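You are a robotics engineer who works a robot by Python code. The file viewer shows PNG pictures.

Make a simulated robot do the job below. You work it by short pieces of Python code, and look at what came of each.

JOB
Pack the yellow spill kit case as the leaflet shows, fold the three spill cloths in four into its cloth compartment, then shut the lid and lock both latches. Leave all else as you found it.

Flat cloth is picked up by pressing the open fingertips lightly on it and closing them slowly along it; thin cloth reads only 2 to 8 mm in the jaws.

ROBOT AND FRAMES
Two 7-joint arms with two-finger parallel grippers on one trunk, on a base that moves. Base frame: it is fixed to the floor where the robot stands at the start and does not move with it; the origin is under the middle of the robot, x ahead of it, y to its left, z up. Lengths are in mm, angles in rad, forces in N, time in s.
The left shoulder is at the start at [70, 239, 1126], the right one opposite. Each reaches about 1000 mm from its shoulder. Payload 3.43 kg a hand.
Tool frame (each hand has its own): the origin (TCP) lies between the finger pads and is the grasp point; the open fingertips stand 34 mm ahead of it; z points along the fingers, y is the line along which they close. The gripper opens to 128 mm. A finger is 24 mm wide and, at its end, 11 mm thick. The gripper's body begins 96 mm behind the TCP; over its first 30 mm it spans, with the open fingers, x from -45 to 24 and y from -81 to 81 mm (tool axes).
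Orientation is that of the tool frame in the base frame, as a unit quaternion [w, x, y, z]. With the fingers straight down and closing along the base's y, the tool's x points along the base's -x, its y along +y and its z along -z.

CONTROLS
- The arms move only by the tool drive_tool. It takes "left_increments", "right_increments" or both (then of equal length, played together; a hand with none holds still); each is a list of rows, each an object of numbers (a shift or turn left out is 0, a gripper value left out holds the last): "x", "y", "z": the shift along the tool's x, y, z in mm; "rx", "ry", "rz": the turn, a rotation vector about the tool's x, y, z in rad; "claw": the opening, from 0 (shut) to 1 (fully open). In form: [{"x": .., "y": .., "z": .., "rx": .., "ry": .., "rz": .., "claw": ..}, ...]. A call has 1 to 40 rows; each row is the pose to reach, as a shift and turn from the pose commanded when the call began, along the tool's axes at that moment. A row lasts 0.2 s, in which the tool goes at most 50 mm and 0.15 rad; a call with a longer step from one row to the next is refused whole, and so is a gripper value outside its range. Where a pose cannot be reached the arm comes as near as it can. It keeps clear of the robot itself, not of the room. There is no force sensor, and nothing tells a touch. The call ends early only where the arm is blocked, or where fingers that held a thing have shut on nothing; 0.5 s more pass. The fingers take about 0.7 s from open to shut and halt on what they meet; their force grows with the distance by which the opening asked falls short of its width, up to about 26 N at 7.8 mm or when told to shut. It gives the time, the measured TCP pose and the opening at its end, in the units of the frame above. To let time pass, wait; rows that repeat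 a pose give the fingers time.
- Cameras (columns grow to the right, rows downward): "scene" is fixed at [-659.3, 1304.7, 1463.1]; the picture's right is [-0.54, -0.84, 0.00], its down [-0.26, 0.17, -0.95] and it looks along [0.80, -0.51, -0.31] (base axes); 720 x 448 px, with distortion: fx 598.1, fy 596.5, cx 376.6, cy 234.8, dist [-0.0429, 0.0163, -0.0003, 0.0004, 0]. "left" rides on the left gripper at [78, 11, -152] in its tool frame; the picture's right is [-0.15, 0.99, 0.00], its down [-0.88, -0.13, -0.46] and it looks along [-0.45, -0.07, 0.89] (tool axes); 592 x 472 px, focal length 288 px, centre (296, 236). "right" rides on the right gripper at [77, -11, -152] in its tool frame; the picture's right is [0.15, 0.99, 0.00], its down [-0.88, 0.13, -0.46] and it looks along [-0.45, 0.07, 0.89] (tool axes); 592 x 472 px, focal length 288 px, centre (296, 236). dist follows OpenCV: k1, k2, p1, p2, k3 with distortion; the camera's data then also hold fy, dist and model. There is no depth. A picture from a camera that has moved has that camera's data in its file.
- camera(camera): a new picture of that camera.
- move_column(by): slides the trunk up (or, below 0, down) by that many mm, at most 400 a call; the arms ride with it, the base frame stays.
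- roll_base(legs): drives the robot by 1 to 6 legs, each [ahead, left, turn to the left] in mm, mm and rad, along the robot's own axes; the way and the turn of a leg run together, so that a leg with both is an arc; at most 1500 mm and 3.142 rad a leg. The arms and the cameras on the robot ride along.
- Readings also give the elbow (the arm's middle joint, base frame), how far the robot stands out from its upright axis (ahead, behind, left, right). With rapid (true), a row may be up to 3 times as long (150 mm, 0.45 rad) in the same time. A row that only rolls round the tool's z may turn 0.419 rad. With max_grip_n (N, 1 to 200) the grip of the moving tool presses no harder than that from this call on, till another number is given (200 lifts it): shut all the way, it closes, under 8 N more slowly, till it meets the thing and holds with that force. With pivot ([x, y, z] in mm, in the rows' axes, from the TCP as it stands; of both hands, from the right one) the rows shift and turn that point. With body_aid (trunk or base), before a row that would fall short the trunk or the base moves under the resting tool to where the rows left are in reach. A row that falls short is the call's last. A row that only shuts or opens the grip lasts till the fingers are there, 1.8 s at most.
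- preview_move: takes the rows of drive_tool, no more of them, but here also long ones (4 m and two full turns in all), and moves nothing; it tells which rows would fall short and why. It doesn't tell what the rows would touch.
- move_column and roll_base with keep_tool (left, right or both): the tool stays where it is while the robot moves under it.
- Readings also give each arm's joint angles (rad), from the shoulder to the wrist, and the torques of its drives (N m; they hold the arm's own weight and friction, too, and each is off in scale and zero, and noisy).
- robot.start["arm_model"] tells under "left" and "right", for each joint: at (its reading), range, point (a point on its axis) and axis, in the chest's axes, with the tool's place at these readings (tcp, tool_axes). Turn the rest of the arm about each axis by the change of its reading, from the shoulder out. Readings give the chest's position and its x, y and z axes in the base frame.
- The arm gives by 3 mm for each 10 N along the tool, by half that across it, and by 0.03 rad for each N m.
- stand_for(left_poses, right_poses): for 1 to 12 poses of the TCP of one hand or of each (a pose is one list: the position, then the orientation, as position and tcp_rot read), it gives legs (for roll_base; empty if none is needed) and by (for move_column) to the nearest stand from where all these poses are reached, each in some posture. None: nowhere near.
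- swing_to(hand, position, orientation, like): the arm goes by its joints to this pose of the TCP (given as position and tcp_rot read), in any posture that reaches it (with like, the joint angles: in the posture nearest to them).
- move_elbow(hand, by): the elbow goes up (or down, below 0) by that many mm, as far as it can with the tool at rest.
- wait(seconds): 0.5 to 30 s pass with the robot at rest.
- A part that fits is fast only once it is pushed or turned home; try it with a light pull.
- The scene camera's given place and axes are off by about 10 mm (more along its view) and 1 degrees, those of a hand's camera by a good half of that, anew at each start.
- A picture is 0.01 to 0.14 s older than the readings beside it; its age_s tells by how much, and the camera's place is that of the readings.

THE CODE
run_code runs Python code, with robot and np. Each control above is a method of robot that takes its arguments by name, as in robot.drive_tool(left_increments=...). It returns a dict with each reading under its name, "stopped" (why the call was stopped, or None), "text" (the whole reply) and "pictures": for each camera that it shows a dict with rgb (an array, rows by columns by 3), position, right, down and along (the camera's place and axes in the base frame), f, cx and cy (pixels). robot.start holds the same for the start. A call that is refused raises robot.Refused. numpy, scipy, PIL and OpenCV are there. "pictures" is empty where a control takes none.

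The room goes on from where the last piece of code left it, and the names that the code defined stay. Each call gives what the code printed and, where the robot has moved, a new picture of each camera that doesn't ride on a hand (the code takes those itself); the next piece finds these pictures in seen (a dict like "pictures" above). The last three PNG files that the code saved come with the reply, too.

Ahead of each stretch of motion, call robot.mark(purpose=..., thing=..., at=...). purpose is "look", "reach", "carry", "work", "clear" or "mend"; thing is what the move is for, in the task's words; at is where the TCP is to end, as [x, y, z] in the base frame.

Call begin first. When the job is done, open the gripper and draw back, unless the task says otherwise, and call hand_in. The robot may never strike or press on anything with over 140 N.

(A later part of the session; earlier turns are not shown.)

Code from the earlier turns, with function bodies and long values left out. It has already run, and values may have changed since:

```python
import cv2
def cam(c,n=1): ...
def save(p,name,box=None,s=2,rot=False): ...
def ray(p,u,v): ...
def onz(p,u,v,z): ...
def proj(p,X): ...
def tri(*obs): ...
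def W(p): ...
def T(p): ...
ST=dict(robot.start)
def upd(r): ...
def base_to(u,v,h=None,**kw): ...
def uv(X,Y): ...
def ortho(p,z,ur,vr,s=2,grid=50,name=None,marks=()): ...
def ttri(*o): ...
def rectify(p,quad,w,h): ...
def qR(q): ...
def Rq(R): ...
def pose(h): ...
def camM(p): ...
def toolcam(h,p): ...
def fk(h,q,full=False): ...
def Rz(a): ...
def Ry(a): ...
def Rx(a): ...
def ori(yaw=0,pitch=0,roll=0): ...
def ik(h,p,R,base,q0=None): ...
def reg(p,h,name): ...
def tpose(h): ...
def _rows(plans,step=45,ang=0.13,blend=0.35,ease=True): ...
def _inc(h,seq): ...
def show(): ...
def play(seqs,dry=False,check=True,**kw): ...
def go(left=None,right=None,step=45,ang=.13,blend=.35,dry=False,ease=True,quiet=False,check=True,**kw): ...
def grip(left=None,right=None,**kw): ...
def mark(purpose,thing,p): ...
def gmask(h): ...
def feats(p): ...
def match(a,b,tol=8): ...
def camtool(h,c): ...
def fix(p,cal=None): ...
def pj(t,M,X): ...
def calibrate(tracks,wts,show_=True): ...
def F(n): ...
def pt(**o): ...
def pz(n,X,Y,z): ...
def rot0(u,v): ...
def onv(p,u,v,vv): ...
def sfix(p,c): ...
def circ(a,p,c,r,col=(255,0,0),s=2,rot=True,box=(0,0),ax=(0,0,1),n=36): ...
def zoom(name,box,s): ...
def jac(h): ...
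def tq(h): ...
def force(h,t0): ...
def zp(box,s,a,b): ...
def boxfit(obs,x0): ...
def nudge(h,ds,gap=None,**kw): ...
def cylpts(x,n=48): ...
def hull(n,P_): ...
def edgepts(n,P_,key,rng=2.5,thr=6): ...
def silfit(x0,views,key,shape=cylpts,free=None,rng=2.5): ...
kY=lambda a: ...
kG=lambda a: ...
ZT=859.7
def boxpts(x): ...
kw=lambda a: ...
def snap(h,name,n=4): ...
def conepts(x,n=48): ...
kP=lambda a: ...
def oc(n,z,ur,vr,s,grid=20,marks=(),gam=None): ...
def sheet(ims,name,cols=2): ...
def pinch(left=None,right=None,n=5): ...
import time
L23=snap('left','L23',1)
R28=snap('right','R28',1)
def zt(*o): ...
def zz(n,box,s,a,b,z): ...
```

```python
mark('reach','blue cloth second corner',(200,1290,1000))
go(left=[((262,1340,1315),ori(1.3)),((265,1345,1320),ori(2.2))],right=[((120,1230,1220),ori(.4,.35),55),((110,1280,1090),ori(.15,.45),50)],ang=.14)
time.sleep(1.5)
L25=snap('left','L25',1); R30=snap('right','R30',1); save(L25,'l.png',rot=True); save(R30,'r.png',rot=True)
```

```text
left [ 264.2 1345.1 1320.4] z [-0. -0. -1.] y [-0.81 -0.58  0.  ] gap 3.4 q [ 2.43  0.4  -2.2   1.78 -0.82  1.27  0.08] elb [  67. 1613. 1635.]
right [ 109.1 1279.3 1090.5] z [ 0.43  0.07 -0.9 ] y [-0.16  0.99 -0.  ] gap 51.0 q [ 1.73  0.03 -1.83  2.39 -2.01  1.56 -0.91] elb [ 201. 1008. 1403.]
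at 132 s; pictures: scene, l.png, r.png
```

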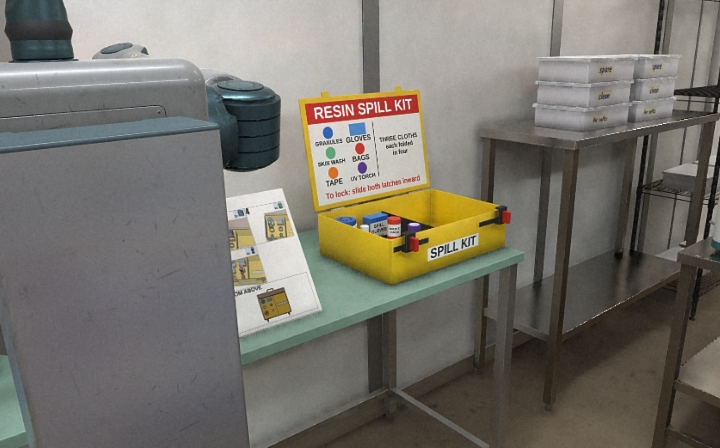

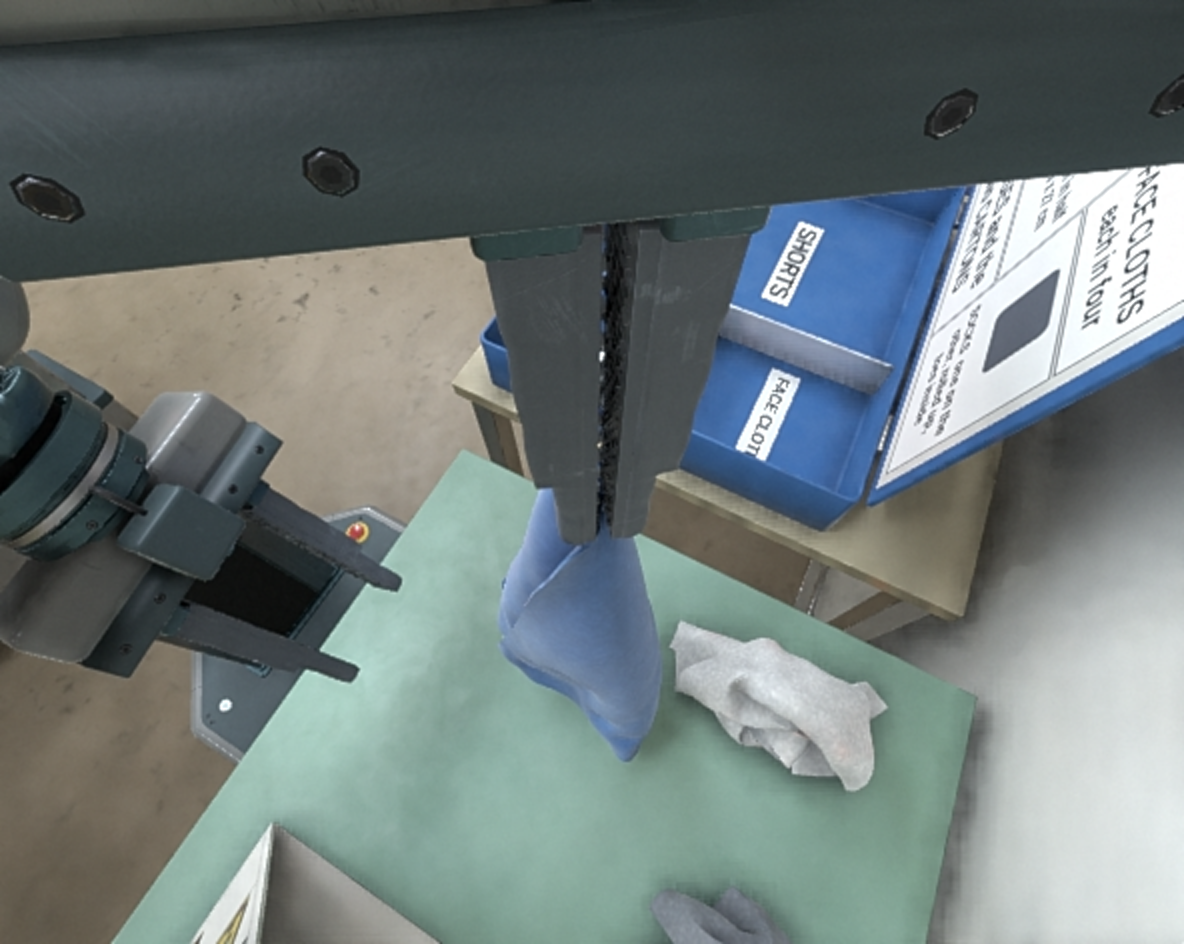

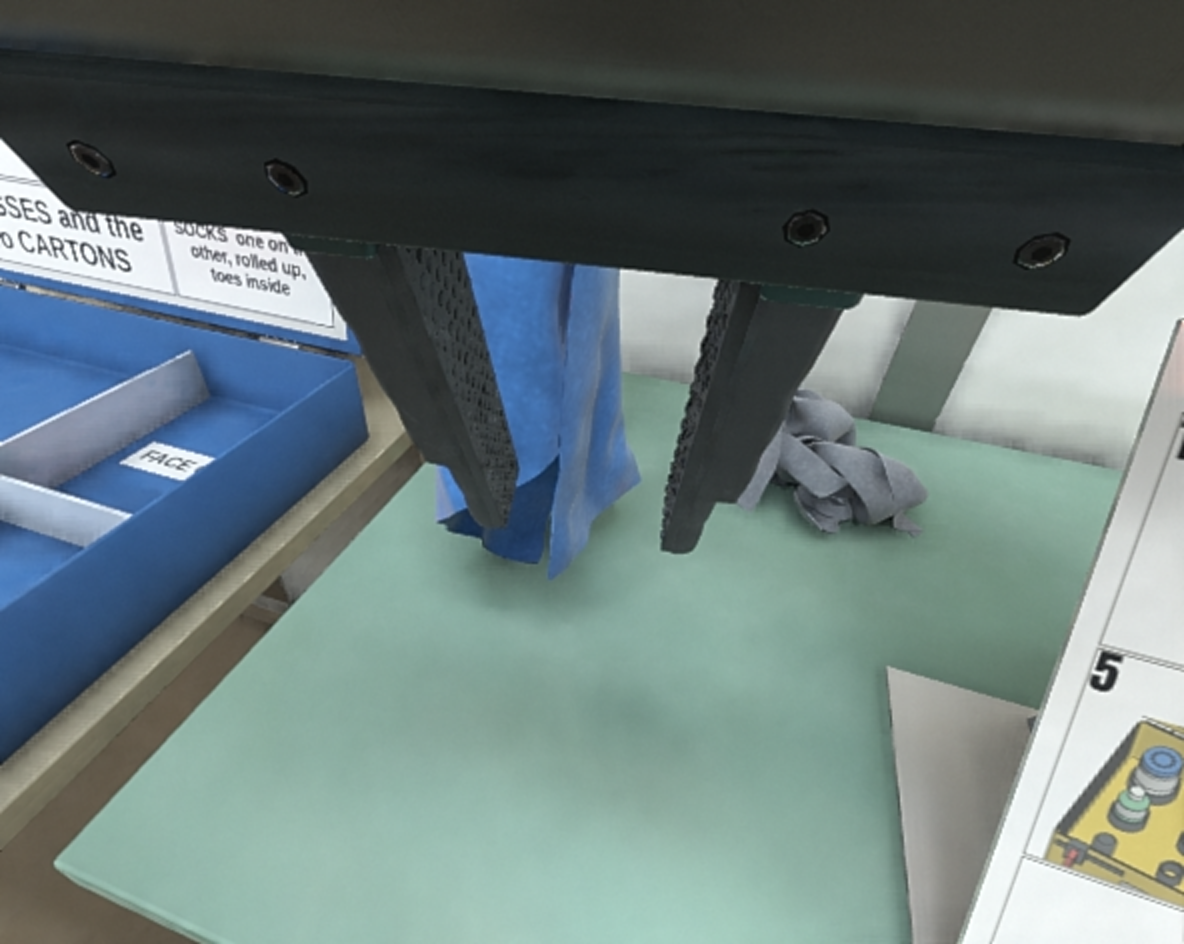

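```python
time.sleep(1)
L25=snap('left','L25',1); R30=snap('right','R30',1)
def enh(a,g=1.0):
    l=cv2.cvtColor(a,cv2.COLOR_RGB2LAB); l[...,0]=cv2.createCLAHE(2.5,(4,4)).apply(l[...,0]); return cv2.cvtColor(l,cv2.COLOR_LAB2RGB)
def epi(a,n,box,s,src,q,zs,col=(255,0,0)):
    for z in zs:
        X=onz(F(src),*q,z); w=proj(F(n),X); c=(int(round((591.5-w[0]-box[0])*s-.5)),int(round((471.5-w[1]-box[1])*s-.5)))
        cv2.circle(a,c,2,col,-1); cv2.putText(a,str(z),(c[0]+4,c[1]),0,.35,col,1)
a=enh(zoom('L25',(230,230,350,390),6)); b=enh(zoom('R30',(205,130,325,300),6))
epi(a,'L25',(230,230),6,'R30',uv(549,579),range(900,1060,20))
sheet([a,b],'a.png')
```

```text
at 132 s; pictures: a.png
```

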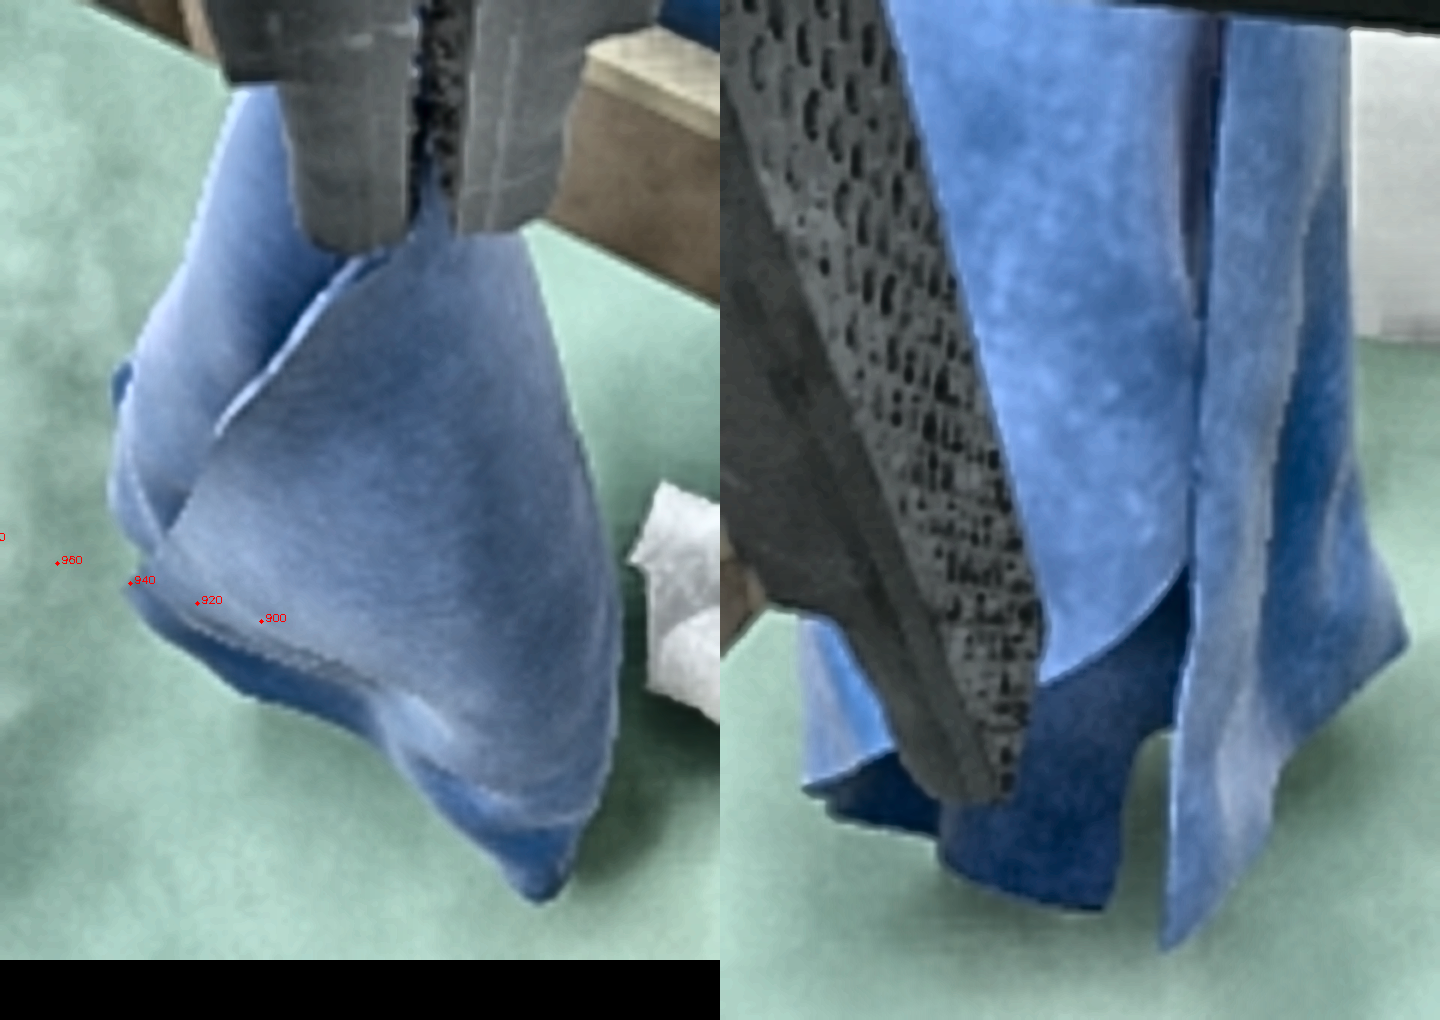

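```python
bL=(230,230); bR=(205,130)
c,e=zt(('L25',bL,6,123,590),('R30',bR,6,445,950)); print(c,e)
print('far tip',zt(('L25',bL,6,540,903),('R30',bR,6,690,645)))
print('mid',zt(('L25',bL,6,245,693),('R30',bR,6,548,835)))
print('left',zt(('L25',bL,6,115,375),('R30',bR,6,82,790)))
print('edge',zt(('L25',bL,6,170,530),('R30',bR,6,472,560)))
def tcp_from_tip(tip,R): return np.array(tip)-34*R[:,2]
for p_ in(.7,.9,1.1):
    R=ori(0,p_); print(ik('right',tcp_from_tip(c+[17,0,3],R),R,(-288,1238,1340),ST['right_joint angles']))
```

```text
[ 190.9 1313.6  943.8] [1.2, 1.2]
far tip (array([ 333.1, 1296.2,  918.4]), [1.2, 1.2])
mid (array([ 234.8, 1305.9,  936.4]), [1.1, 1.1])
left (array([ 166.1, 1364.2,  988. ]), [4.5, 4.5])
edge (array([ 210.2, 1322. , 1019.8]), [5.4, 5.4])
(array([ 1.53, -0.1 , -2.12,  2.1 , -2.41,  1.62, -0.76]), 0.0, 0.31, array([ 206., 1066., 1307.]))
(array([ 1.51, -0.2 , -2.25,  2.11, -2.54,  1.78, -0.6 ]), 0.0, 0.2, array([ 196., 1109., 1295.]))
(array([ 1.45, -0.3 , -2.38,  2.07, -2.65,  1.95, -0.5 ]), 0.1, 0.05, array([ 181., 1146., 1271.]))
at 132 s; pictures: none, as the robot has not moved
```

```python
R=ori(-.08,.85)
go(right=[(tcp_from_tip((165,1314,985),R),R,42),(tcp_from_tip((209,1311,949),R),R,40,15)])
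L26=snap('left','L26',1); R31=snap('right','R31',1)
sheet([enh(zoom('L26',(170,230,350,400),4)),enh(zoom('R31',(205,130,385,300),4))],'a.png')
```

```text
left [ 264.2 1345.9 1320.4] z [-0. -0. -1.] y [-0.81 -0.58  0.  ] gap 3.4 q [ 2.43  0.4  -2.2   1.78 -0.83  1.27  0.08] elb [  67. 1613. 1635.]
right [ 182.8 1312.9  971.4] z [ 0.75 -0.07 -0.66] y [ 0.09  1.   -0.  ] gap 40.0 q [ 1.54 -0.22 -2.21  2.07 -2.44  1.76 -0.57] elb [ 190. 1110. 1308.]
at 135 s; pictures: scene, a.png
```

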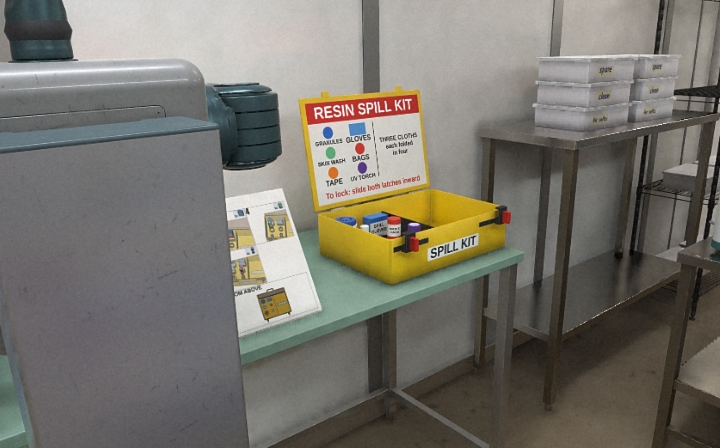

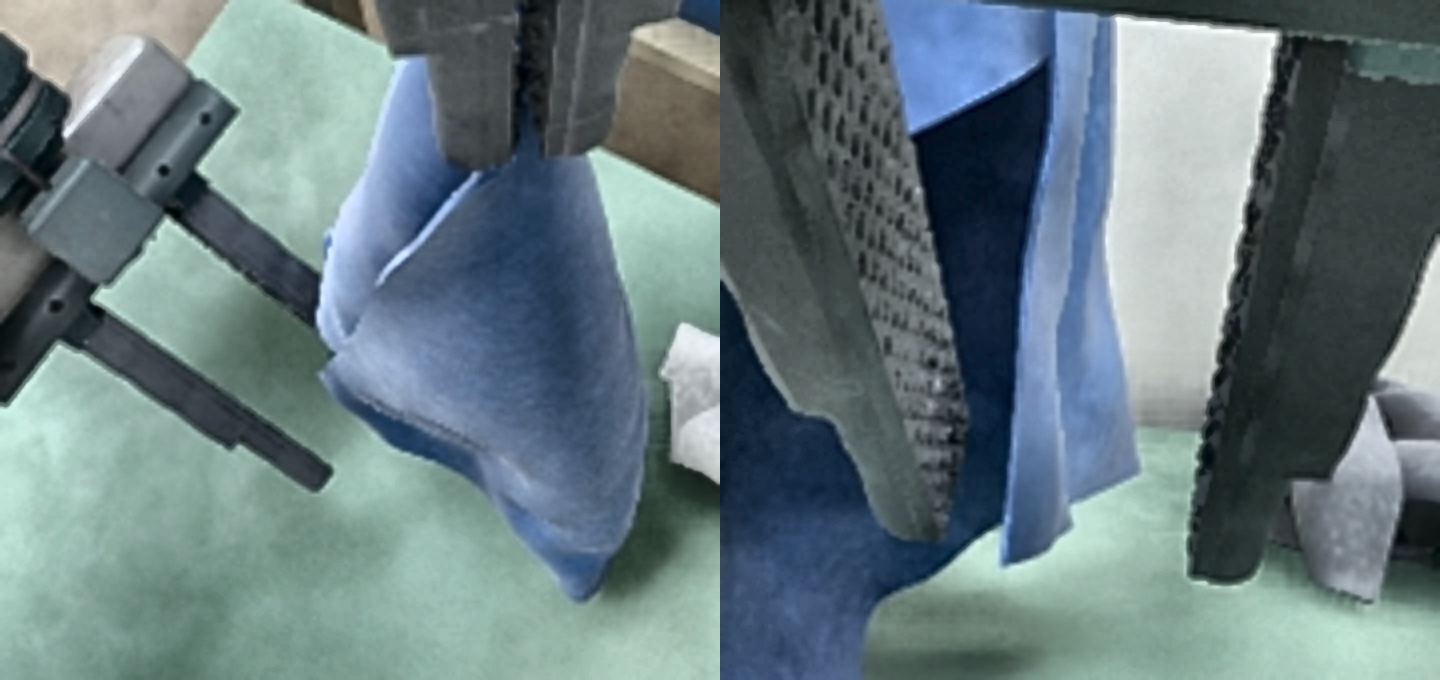

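```python
pinch(right=True,n=3)
def tip(h):
    p,R=tpose(h); return p+34*R[:,2]
print(np.linalg.norm(tip('left')-tip('right')))
mark('work','blue cloth',(50,1330,1280))
Ra,Rb=ori(0,.5),ori(0,.15)
go(left=[((330,1338,1305),ori(1.85)),((385,1330,1284),ori(1.57))],right=[(tcp_from_tip((95,1322,1070),Ra),Ra),(tcp_from_tip((52,1330,1250),Rb),Rb)],step=35)
time.sleep(2)
L27=snap('left','L27',1); R32=snap('right','R32',1); save(L27,'l.png',rot=True); save(R32,'r.png',rot=True)
```

```text
gaps 3.4 2.0 [ 264.1 1345.9 1320.4] [ 183.4 1312.6  971.6]
343.6286752745248
left [ 384.9 1330.1 1285. ] z [ 0.  0. -1.] y [-1.   -0.01 -0.01] gap 3.4 q [ 2.16  0.3  -2.1   1.37 -0.96  1.4  -0.68] elb [ 143. 1569. 1560.]
right [  46.5 1329.4 1283.2] z [ 0.15  0.   -0.99] y [0.01 1.   0.  ] gap 2.0 q [ 1.93 -0.03 -1.31  2.12 -1.26  1.67 -0.96] elb [ 173. 1036. 1501.]
at 141 s; pictures: scene, l.png, r.png
```

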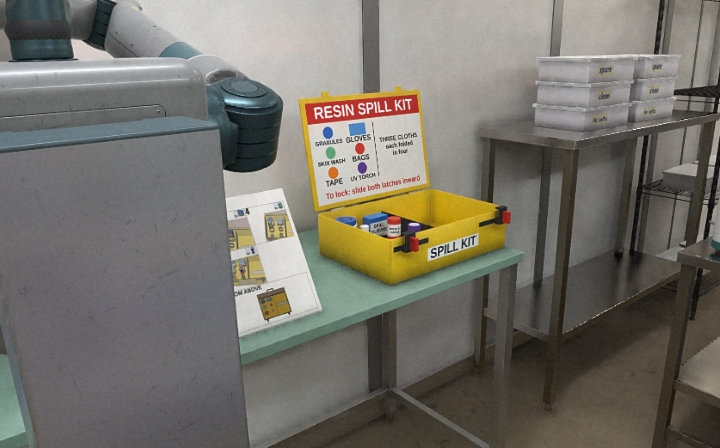

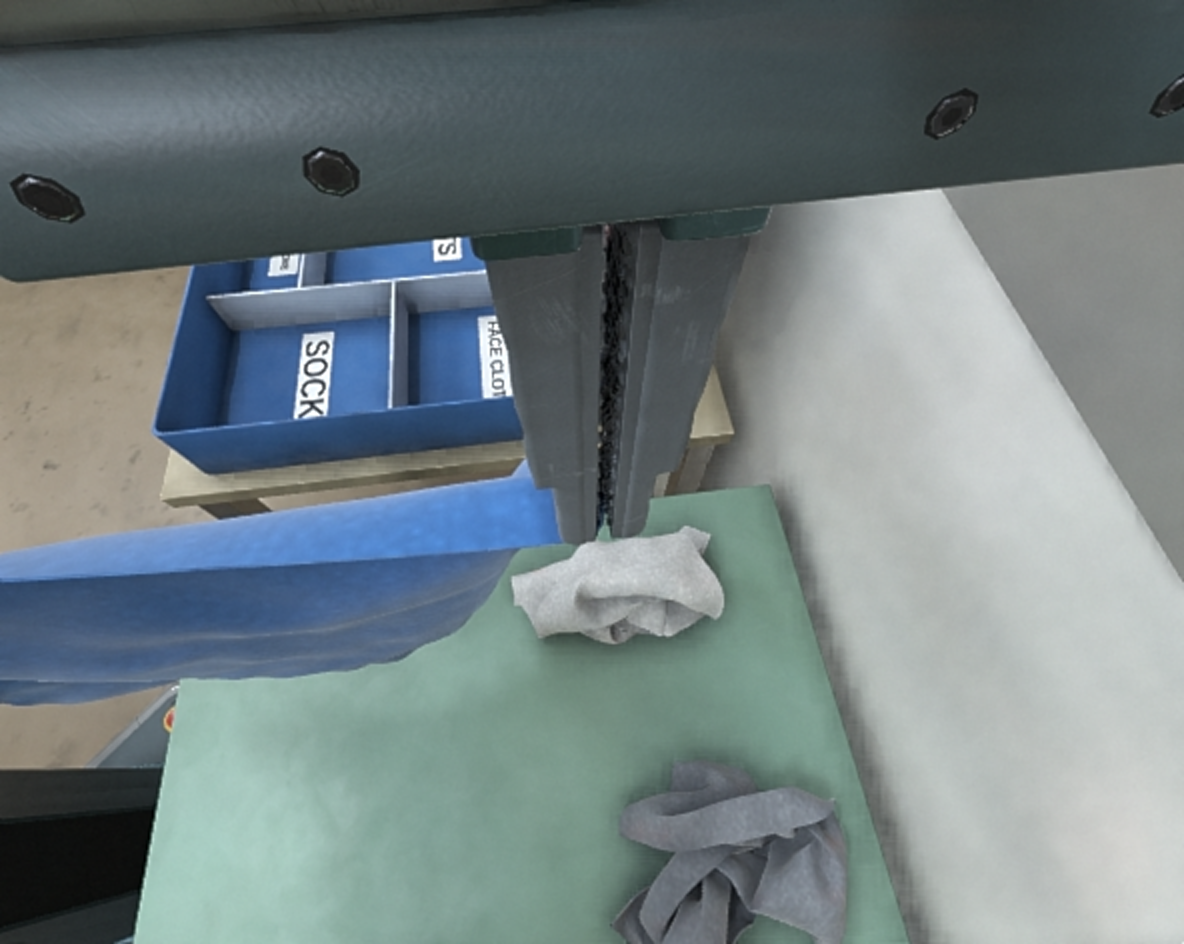

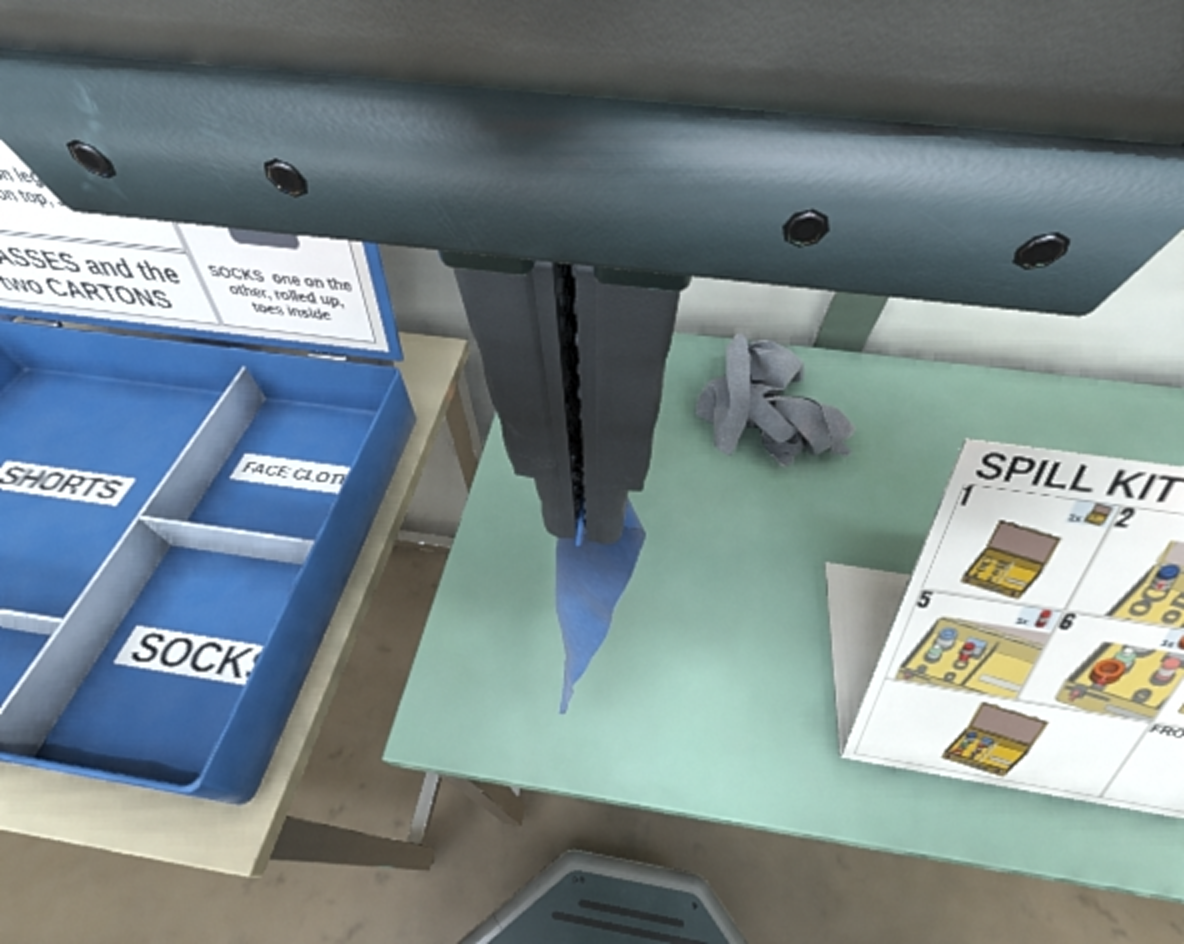

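```python
def atv(n,X,Y,vv): return onv(F(n),*uv(X,Y),vv)
for z in(1050,1000,950,900): print(z,pz('R32',563,713,z),pz('R32',645,535,z),pz('L27',40,704,z),pz('L27',400,657,z))
print(tip('left'),tip('right'))
```

```text
1050 [  29.  1339.4 1050. ] [ 158.1 1301.5 1050. ] [  52.4 1336.3 1050. ] [ 264.7 1333.5 1050. ]
1000 [  39.9 1342.7 1000. ] [ 186.7 1299.6 1000. ] [   9.7 1346.8 1000. ] [ 250.5 1343.6 1000. ]
950 [  50.8 1345.9  950. ] [ 215.2 1297.7  950. ] [ -33.1 1357.3  950. ] [ 236.2 1353.7  950. ]
900 [  61.7 1349.2  900. ] [ 243.7 1295.8  900. ] [ -75.8 1367.8  900. ] [ 222.  1363.8  900. ]
[ 385.02 1330.25 1251.  ] [  51.58 1329.43 1249.59]
at 141 s; pictures: none, as the robot has not moved
```

```python
def tw(t,R,g=None,st=None): return (tcp_from_tip(t,R),R,g,st)
mark('work','blue cloth',(180,1135,900))
pathL=[tw((345,1400,ZT+275),ori(.6)),tw((345,1385,ZT+232),ori(.6)),tw((350,1290,ZT+140),ori(.6),None,25)]
pathR=[tw((12,1400,ZT+275),ori(0,.1)),tw((12,1385,ZT+232),ori(0,.1)),tw((17,1290,ZT+140),ori(0,.1),None,25)]
go(left=pathL,right=pathR,step=30)
L28=snap('left','L28',1); R33=snap('right','R33',1); save(L28,'l.png',rot=True); save(R33,'r.png',rot=True)
```

```text
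left [ 350.4 1289.4 1033.9] z [ 0.   -0.01 -1.  ] y [-0.56  0.83 -0.01] gap 3.3 q [ 1.79  0.28 -2.11  1.56 -1.33  1.1  -1.36] elb [ 199. 1559. 1417.]
right [  14.1 1289.8 1033.7] z [ 0.1  -0.   -0.99] y [-0.  1. -0.] gap 2.0 q [ 1.59 -0.05 -1.82  2.35 -1.81  1.45 -0.75] elb [ 203. 1041. 1340.]
at 145 s; pictures: scene, l.png, r.png
```

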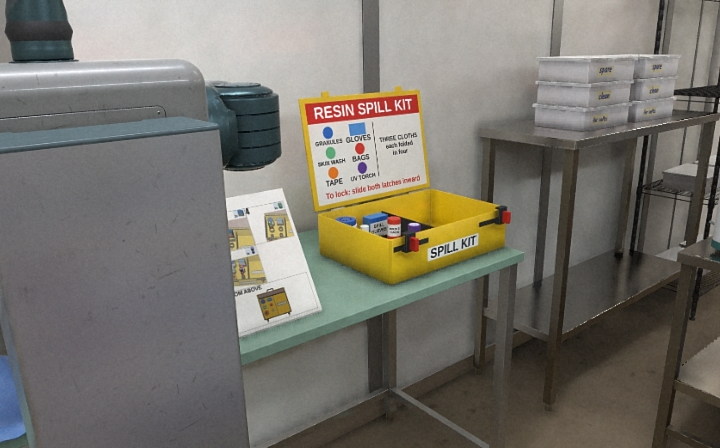

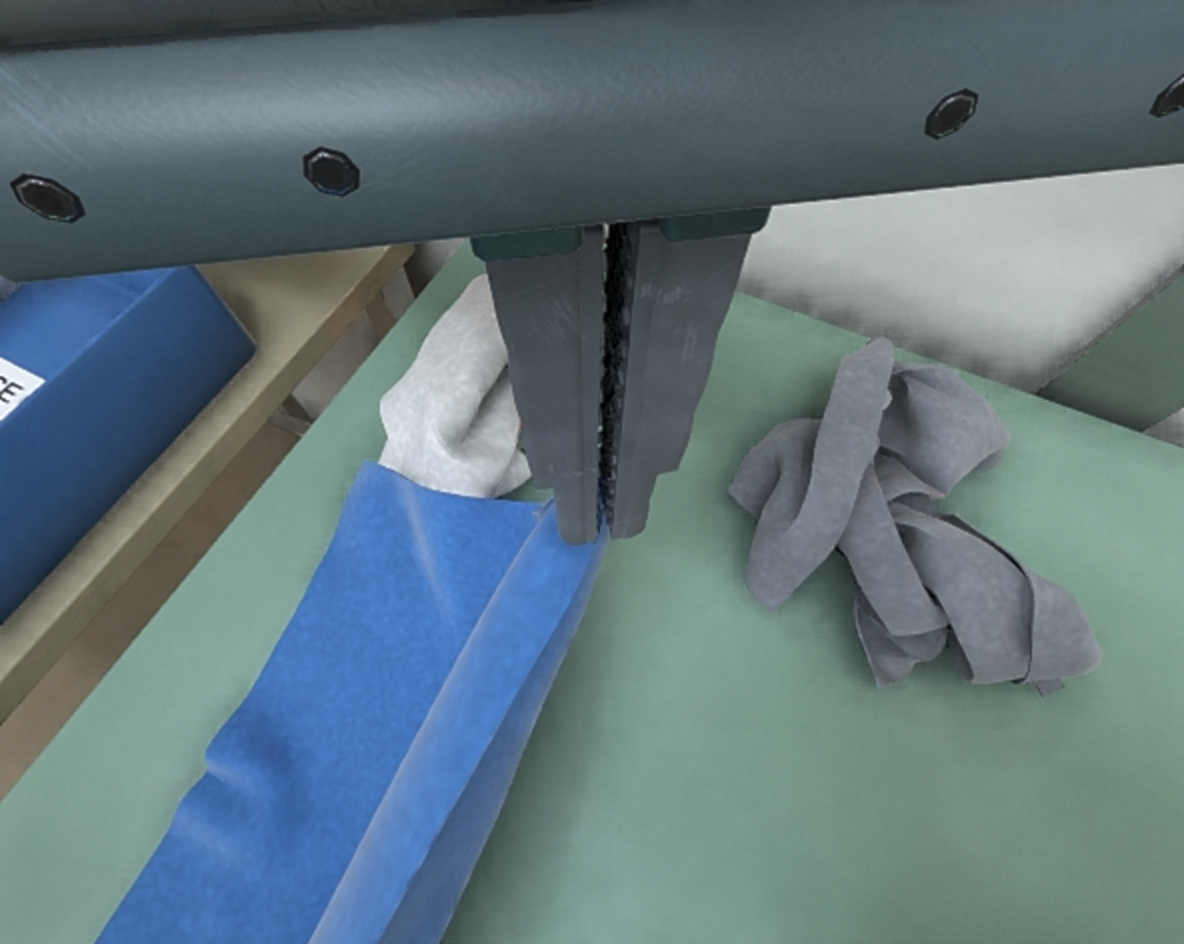

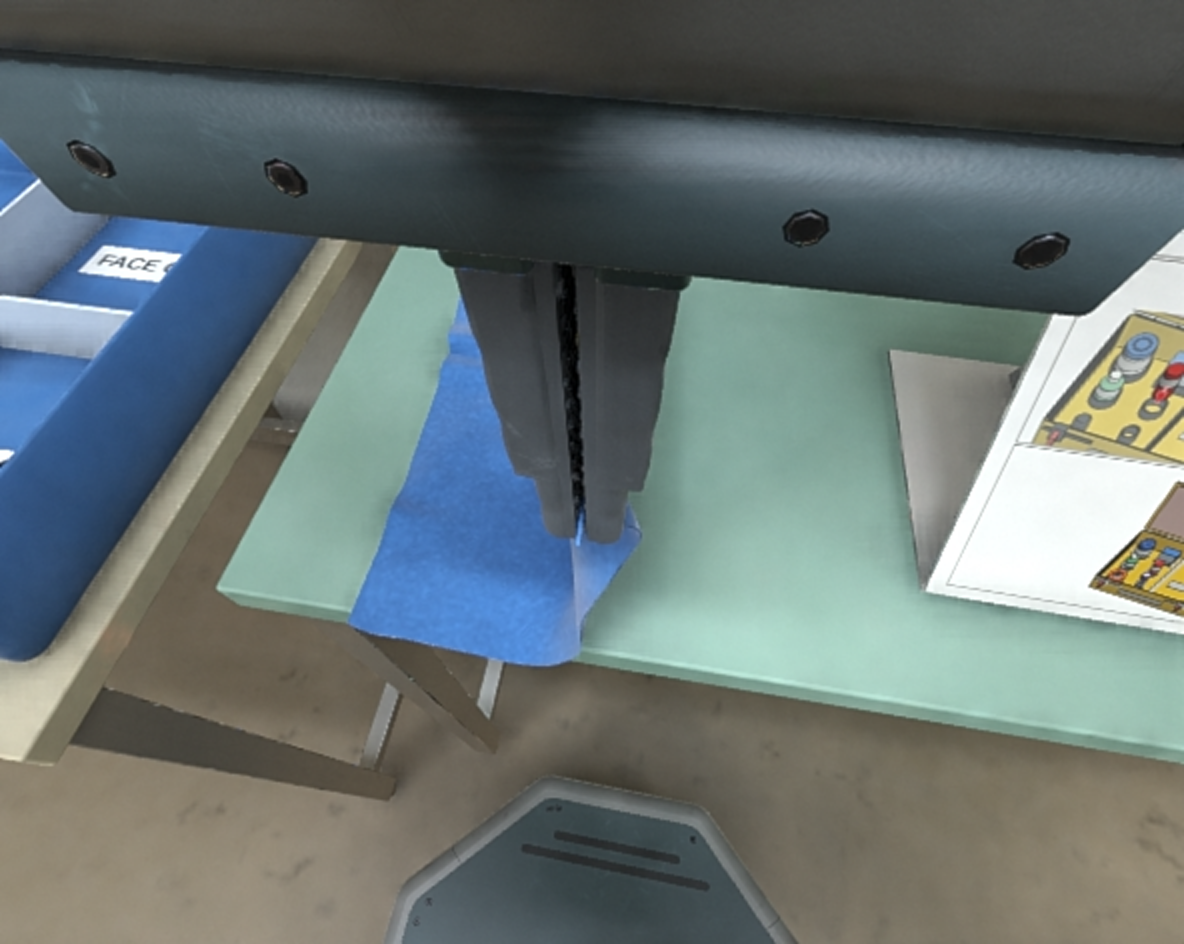

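```python
print(pz('L28',363,461,866),pz('R33',349,623,860),pz('R33',560,665,860),pz('L28',535,505,866),pz('L28',97,943,862))
go(left=[tw((358,1190,ZT+55),ori(.5)),tw((361,1135,ZT+14),ori(.5),None,18),tw((361,1125,ZT+7),ori(.5),None,10)],
   right=[tw((24,1190,ZT+55),ori(0,.1)),tw((26,1135,ZT+14),ori(0,.1),None,18),tw((26,1125,ZT+8),ori(0,.1),None,10)],step=25)
L29=snap('left','L29',1); R34=snap('right','R34',1); save(L29,'l.png',rot=True); save(R34,'r.png',rot=True)
```

```text
[ 369.6 1451.1  866. ] [   2.1 1418.6  860. ] [  -1.9 1300.3  860. ] [ 389.1 1345.1  866. ] [ 131.2 1418.   862. ]
left [ 360.3 1123.8  900.5] z [-0.    0.01 -1.  ] y [-0.48  0.88  0.01] gap 3.3 q [ 1.48 -0.13 -2.09  1.02 -1.37  1.09 -1.49] elb [ 202. 1385. 1289.]
right [  22.6 1124.1  901.6] z [ 0.1   0.   -0.99] y [-0.01  1.    0.  ] gap 2.0 q [ 1.4   0.36 -2.24  2.47 -2.34  1.35 -0.87] elb [ 175.  863. 1254.]
at 148 s; pictures: scene, l.png, r.png
```

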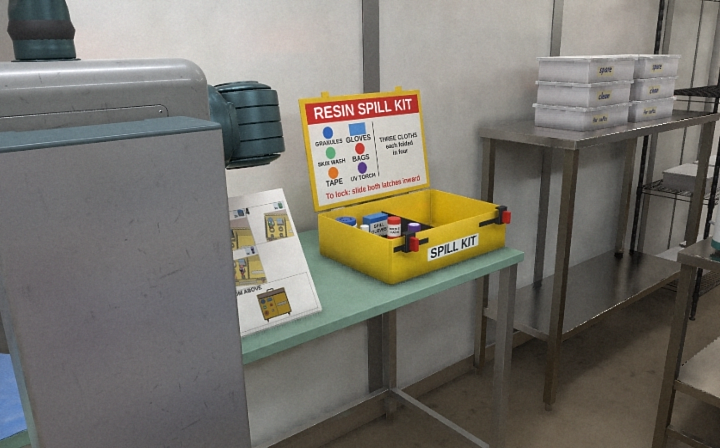

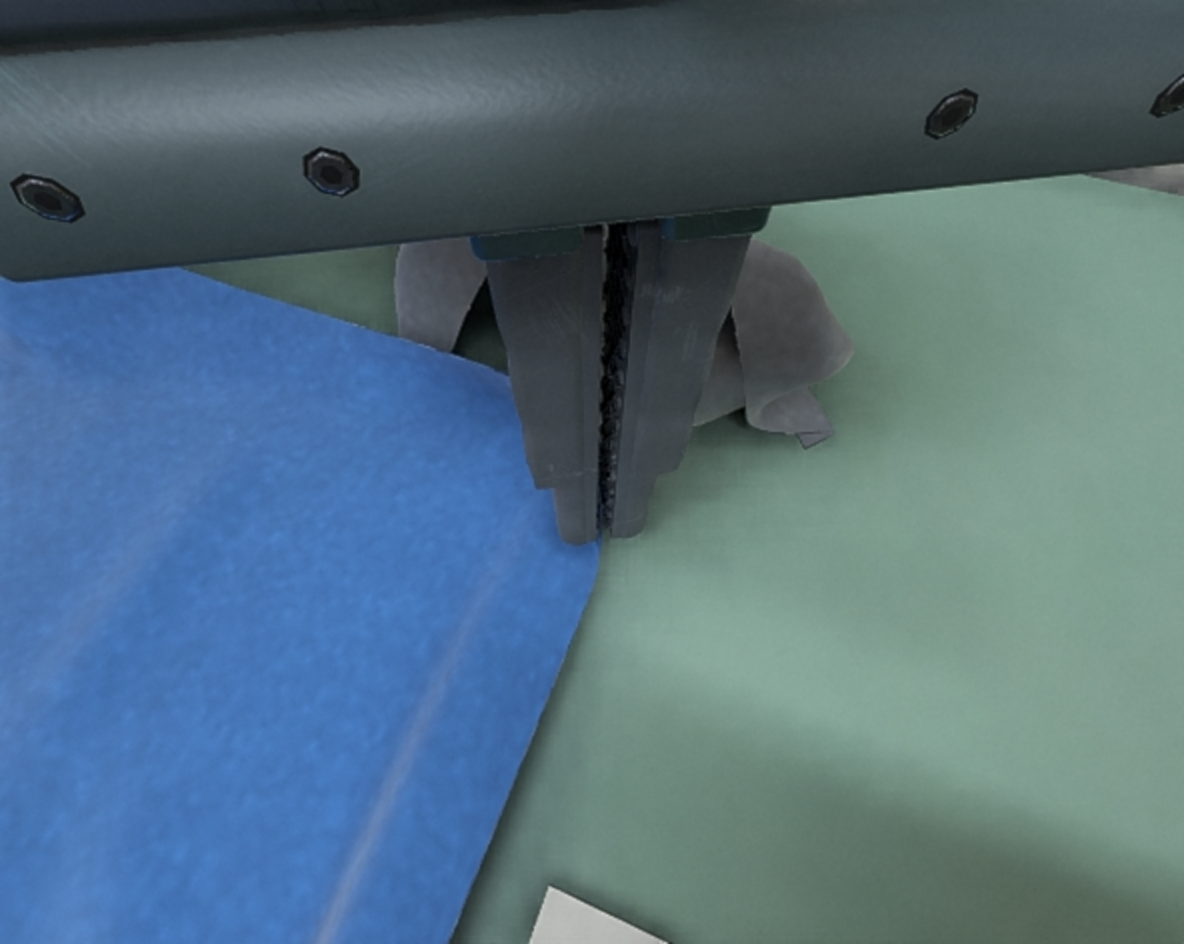

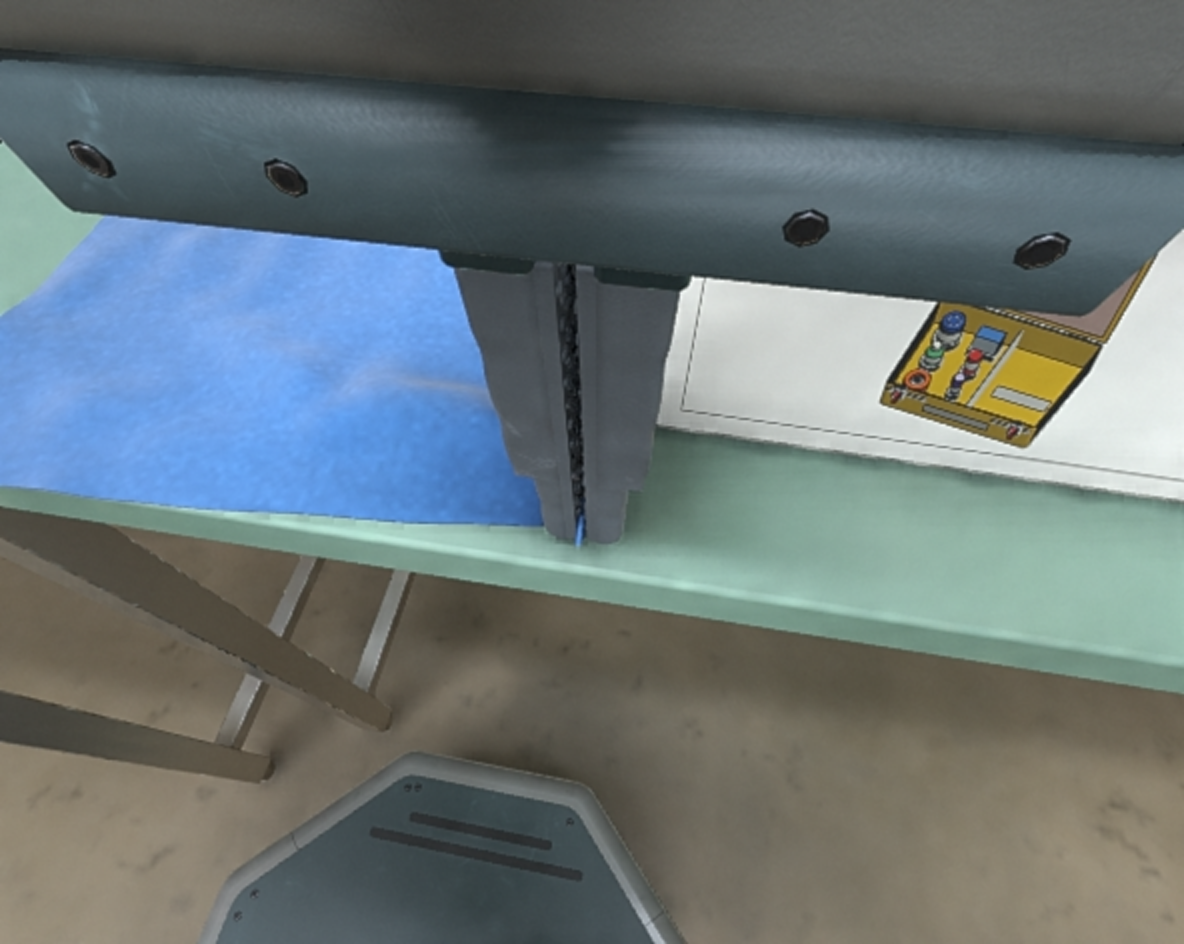

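```python
mark('clear','blue cloth',(190,1265,1080))
go(left=[tw((363,1119,ZT+10),ori(.5),34,4),tw((363,1122,ZT+60),ori(.5),40),tw((345,1265,ZT+200),ori(0),44)],
   right=[tw((26,1118,ZT+10),ori(0,.1),28,4),tw((26,1122,ZT+60),ori(0,.1),40),tw((60,1265,ZT+200),ori(0,0),44)])
L30=snap('left','L30',2); R35=snap('right','R35',2)
sheet([oc(n,862,(-30,450),(1080,1480),1.8) for n in('L30','R35')],'a.png')
```

```text
NOT MOVED: right hand would fall short: row 3, 4 (row 3: joint 4 at its end (1 is at the shoulder); short by 10.0 mm and 0.0 rad; another posture of the arm reaches the last pose; with body_aid the robot looks for a place from which the rows are in reach)
Traceback (most recent call last):
  File "code54", line 3, in <module>
    go(left=[tw((363,1119,ZT+10),ori(.5),34,4),tw((363,1122,ZT+60),ori(.5),40),tw((345,1265,ZT+200),ori(0),44)],
    ~~^^^^^^^^^^^^^^^^^^^^^^^^^^^^^^^^^^^^^^^^^^^^^^^^^^^^^^^^^^^^^^^^^^^^^^^^^^^^^^^^^^^^^^^^^^^^^^^^^^^^^^^^^^
  File "code10", line 70, in go
    r=play(_rows(plans,step,ang,blend,ease),dry,check,**kw)
  File "code10", line 64, in play
    if 'short' in t and 'would fall short' in t: print('NOT MOVED:',t); raise RuntimeError('unreachable')
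                                                                        ^^^^^^^^^^^^^^^^^^^^^^^^^^^^^^^^^
RuntimeError: unreachable
at 148 s; pictures: scene
```

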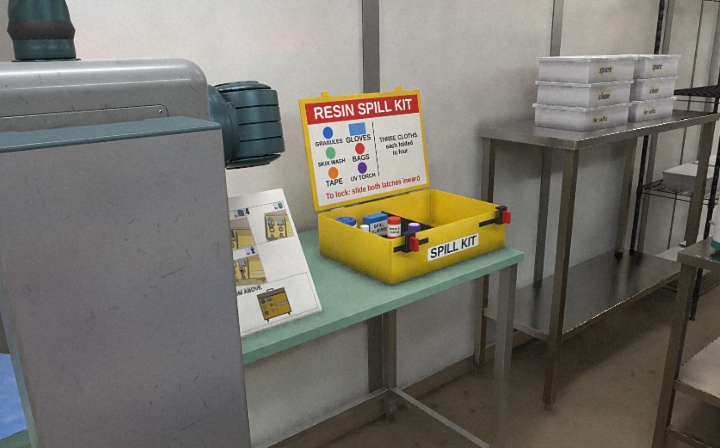

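```python
go(left=[tw((363,1119,ZT+10),ori(.5),34,4),tw((363,1125,ZT+60),ori(.5),40),tw((345,1265,ZT+200),ori(0),44)],
   right=[tw((26,1118,ZT+10),ori(0,.05),28,4),tw((30,1135,ZT+60),ori(0,-.03),40),tw((60,1265,ZT+200),ori(0,0),44)])
L30=snap('left','L30',2); R35=snap('right','R35',2)
sheet([oc(n,862,(-30,450),(1080,1480),1.8) for n in('L30','R35')],'a.png')
```

```text
left [ 346.  1267.1 1092.8] z [-0.   -0.01 -1.  ] y [ 0.    1.   -0.01] gap 43.5 q [ 1.84  0.27 -2.01  1.56 -1.3   1.22 -1.94] elb [ 196. 1556. 1438.]
right [  59.5 1265.7 1093.8] z [ 0.  0. -1.] y [0. 1. 0.] gap 42.9 q [ 1.8   0.11 -1.8   2.29 -1.54  1.27 -1.  ] elb [ 196.  974. 1431.]
at 151 s; pictures: scene, a.png
```

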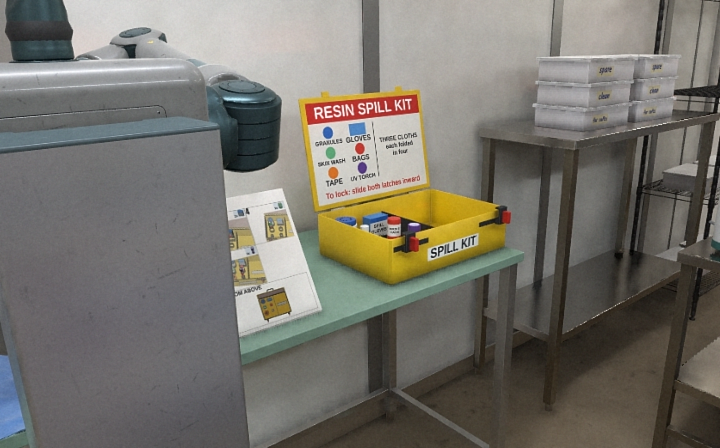

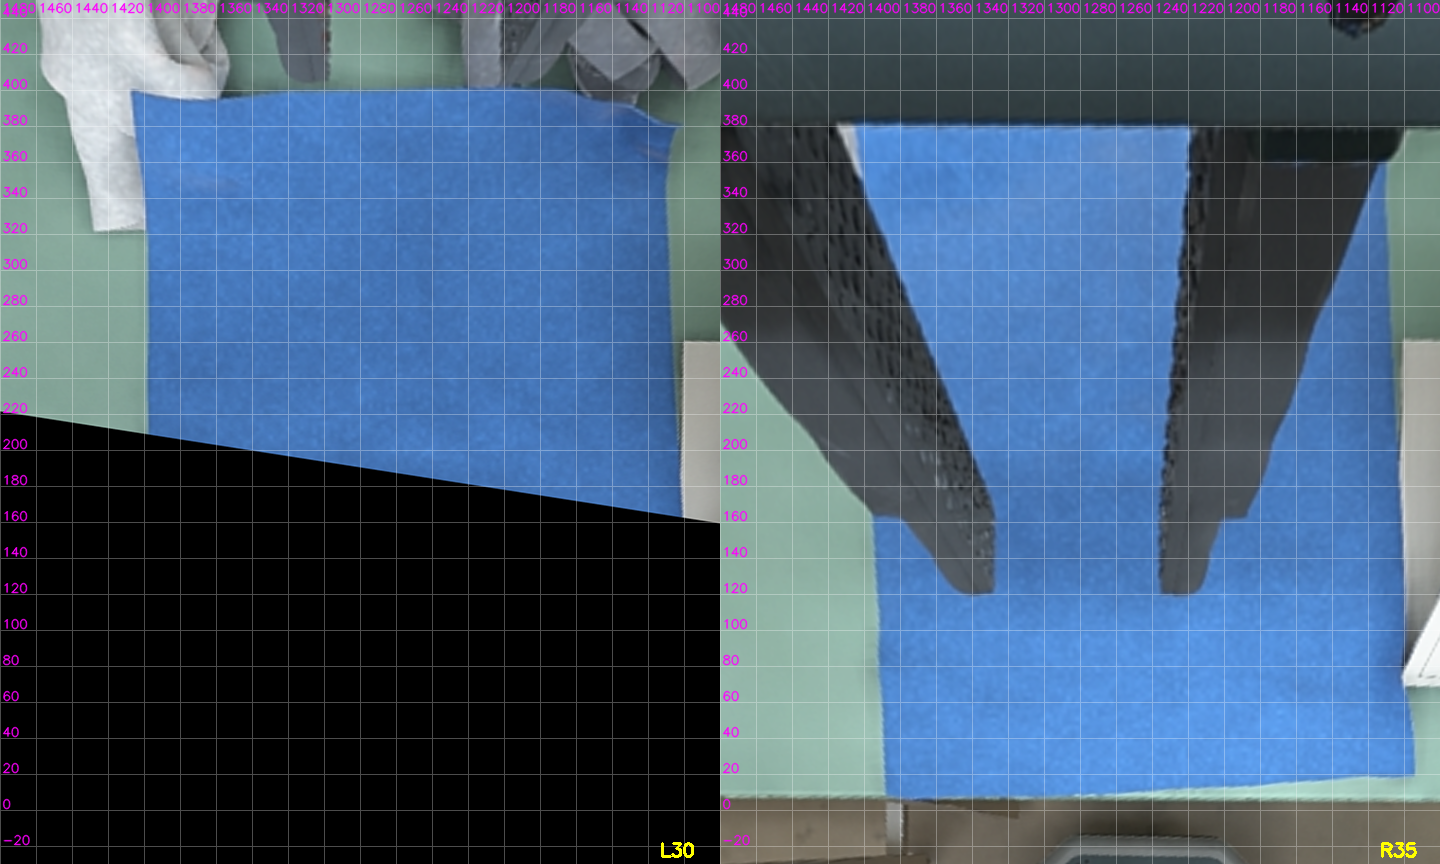

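```python
mark('work','blue cloth',(200,1249,894))
go(left=[((362,1255.5,912),ori(.04),40),((362,1255.5,894),ori(.04),40,8)],right=[((46,1242.6,912),ori(.04),40),((46,1242.6,894),ori(.04),40,8)],blend=0)
pinch(left=True,right=True)
L31=snap('left','L31',1); R36=snap('right','R36',1)
sheet([zoom('L31',(120,130,470,400),2),zoom('R36',(120,130,470,400),2)],'a.png')
```

```text
left [ 361.7 1255.5  895.3] z [ 0.  0. -1.] y [-0.04  1.    0.  ] gap 39.6 q [ 1.52  0.16 -2.11  1.32 -1.48  1.03 -1.94] elb [ 212. 1508. 1305.]
right [  45.7 1242.5  895.4] z [-0. -0. -1.] y [-0.04  1.   -0.  ] gap 39.9 q [ 1.45  0.09 -2.14  2.19 -2.03  1.19 -0.98] elb [ 200.  979. 1272.]
gaps 2.2 2.5 [ 361.8 1255.3  895.3] [  45.9 1242.3  895.5]
at 156 s; pictures: scene, a.png
```

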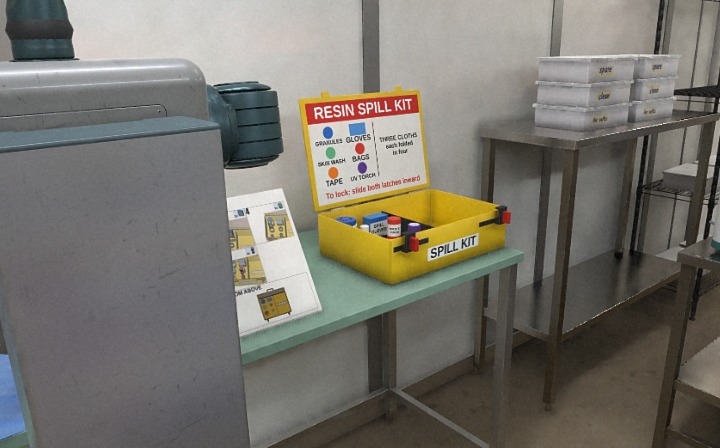

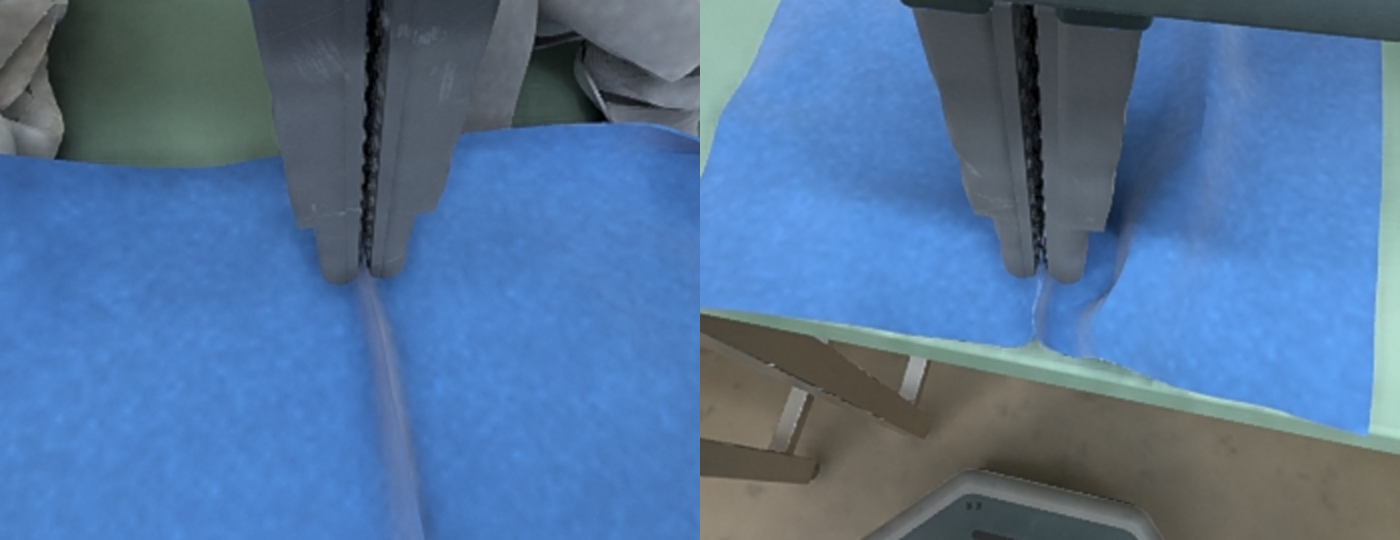

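```python
def two(pts,uN,uF,R=None,RL=None,**kw):
    R=ori(0) if R is None else R; RL=R if RL is None else RL
    return go(left=[tw((uF,v,ZT+h),RL,None,st) for v,h,st in pts],right=[tw((uN,v,ZT+h),R,None,st) for v,h,st in pts],**kw)
go(left=[tw((362,1254,ZT+110),ori(.03),None,25),tw((361,1210,ZT+165),ori(0),None,20)],right=[tw((45.5,1243,ZT+110),ori(.03),None,25),tw((44,1210,ZT+165),ori(0),None,20)])
time.sleep(1)
L32=snap('left','L32',1); R37=snap('right','R37',1)
sheet([zoom('L32',(120,130,470,472),2),zoom('R37',(120,130,470,472),2)],'a.png')
```

```text
left [ 361.  1210.5 1057.1] z [-0.01  0.   -1.  ] y [0. 1. 0.] gap 2.2 q [ 1.74  0.13 -1.99  1.39 -1.31  1.23 -1.95] elb [ 209. 1495. 1403.]
right [  44.8 1210.  1057.2] z [-0. -0. -1.] y [ 0.  1. -0.] gap 2.5 q [ 1.75  0.2  -1.91  2.42 -1.68  1.24 -0.95] elb [ 196.  934. 1409.]
at 161 s; pictures: scene, a.png
```

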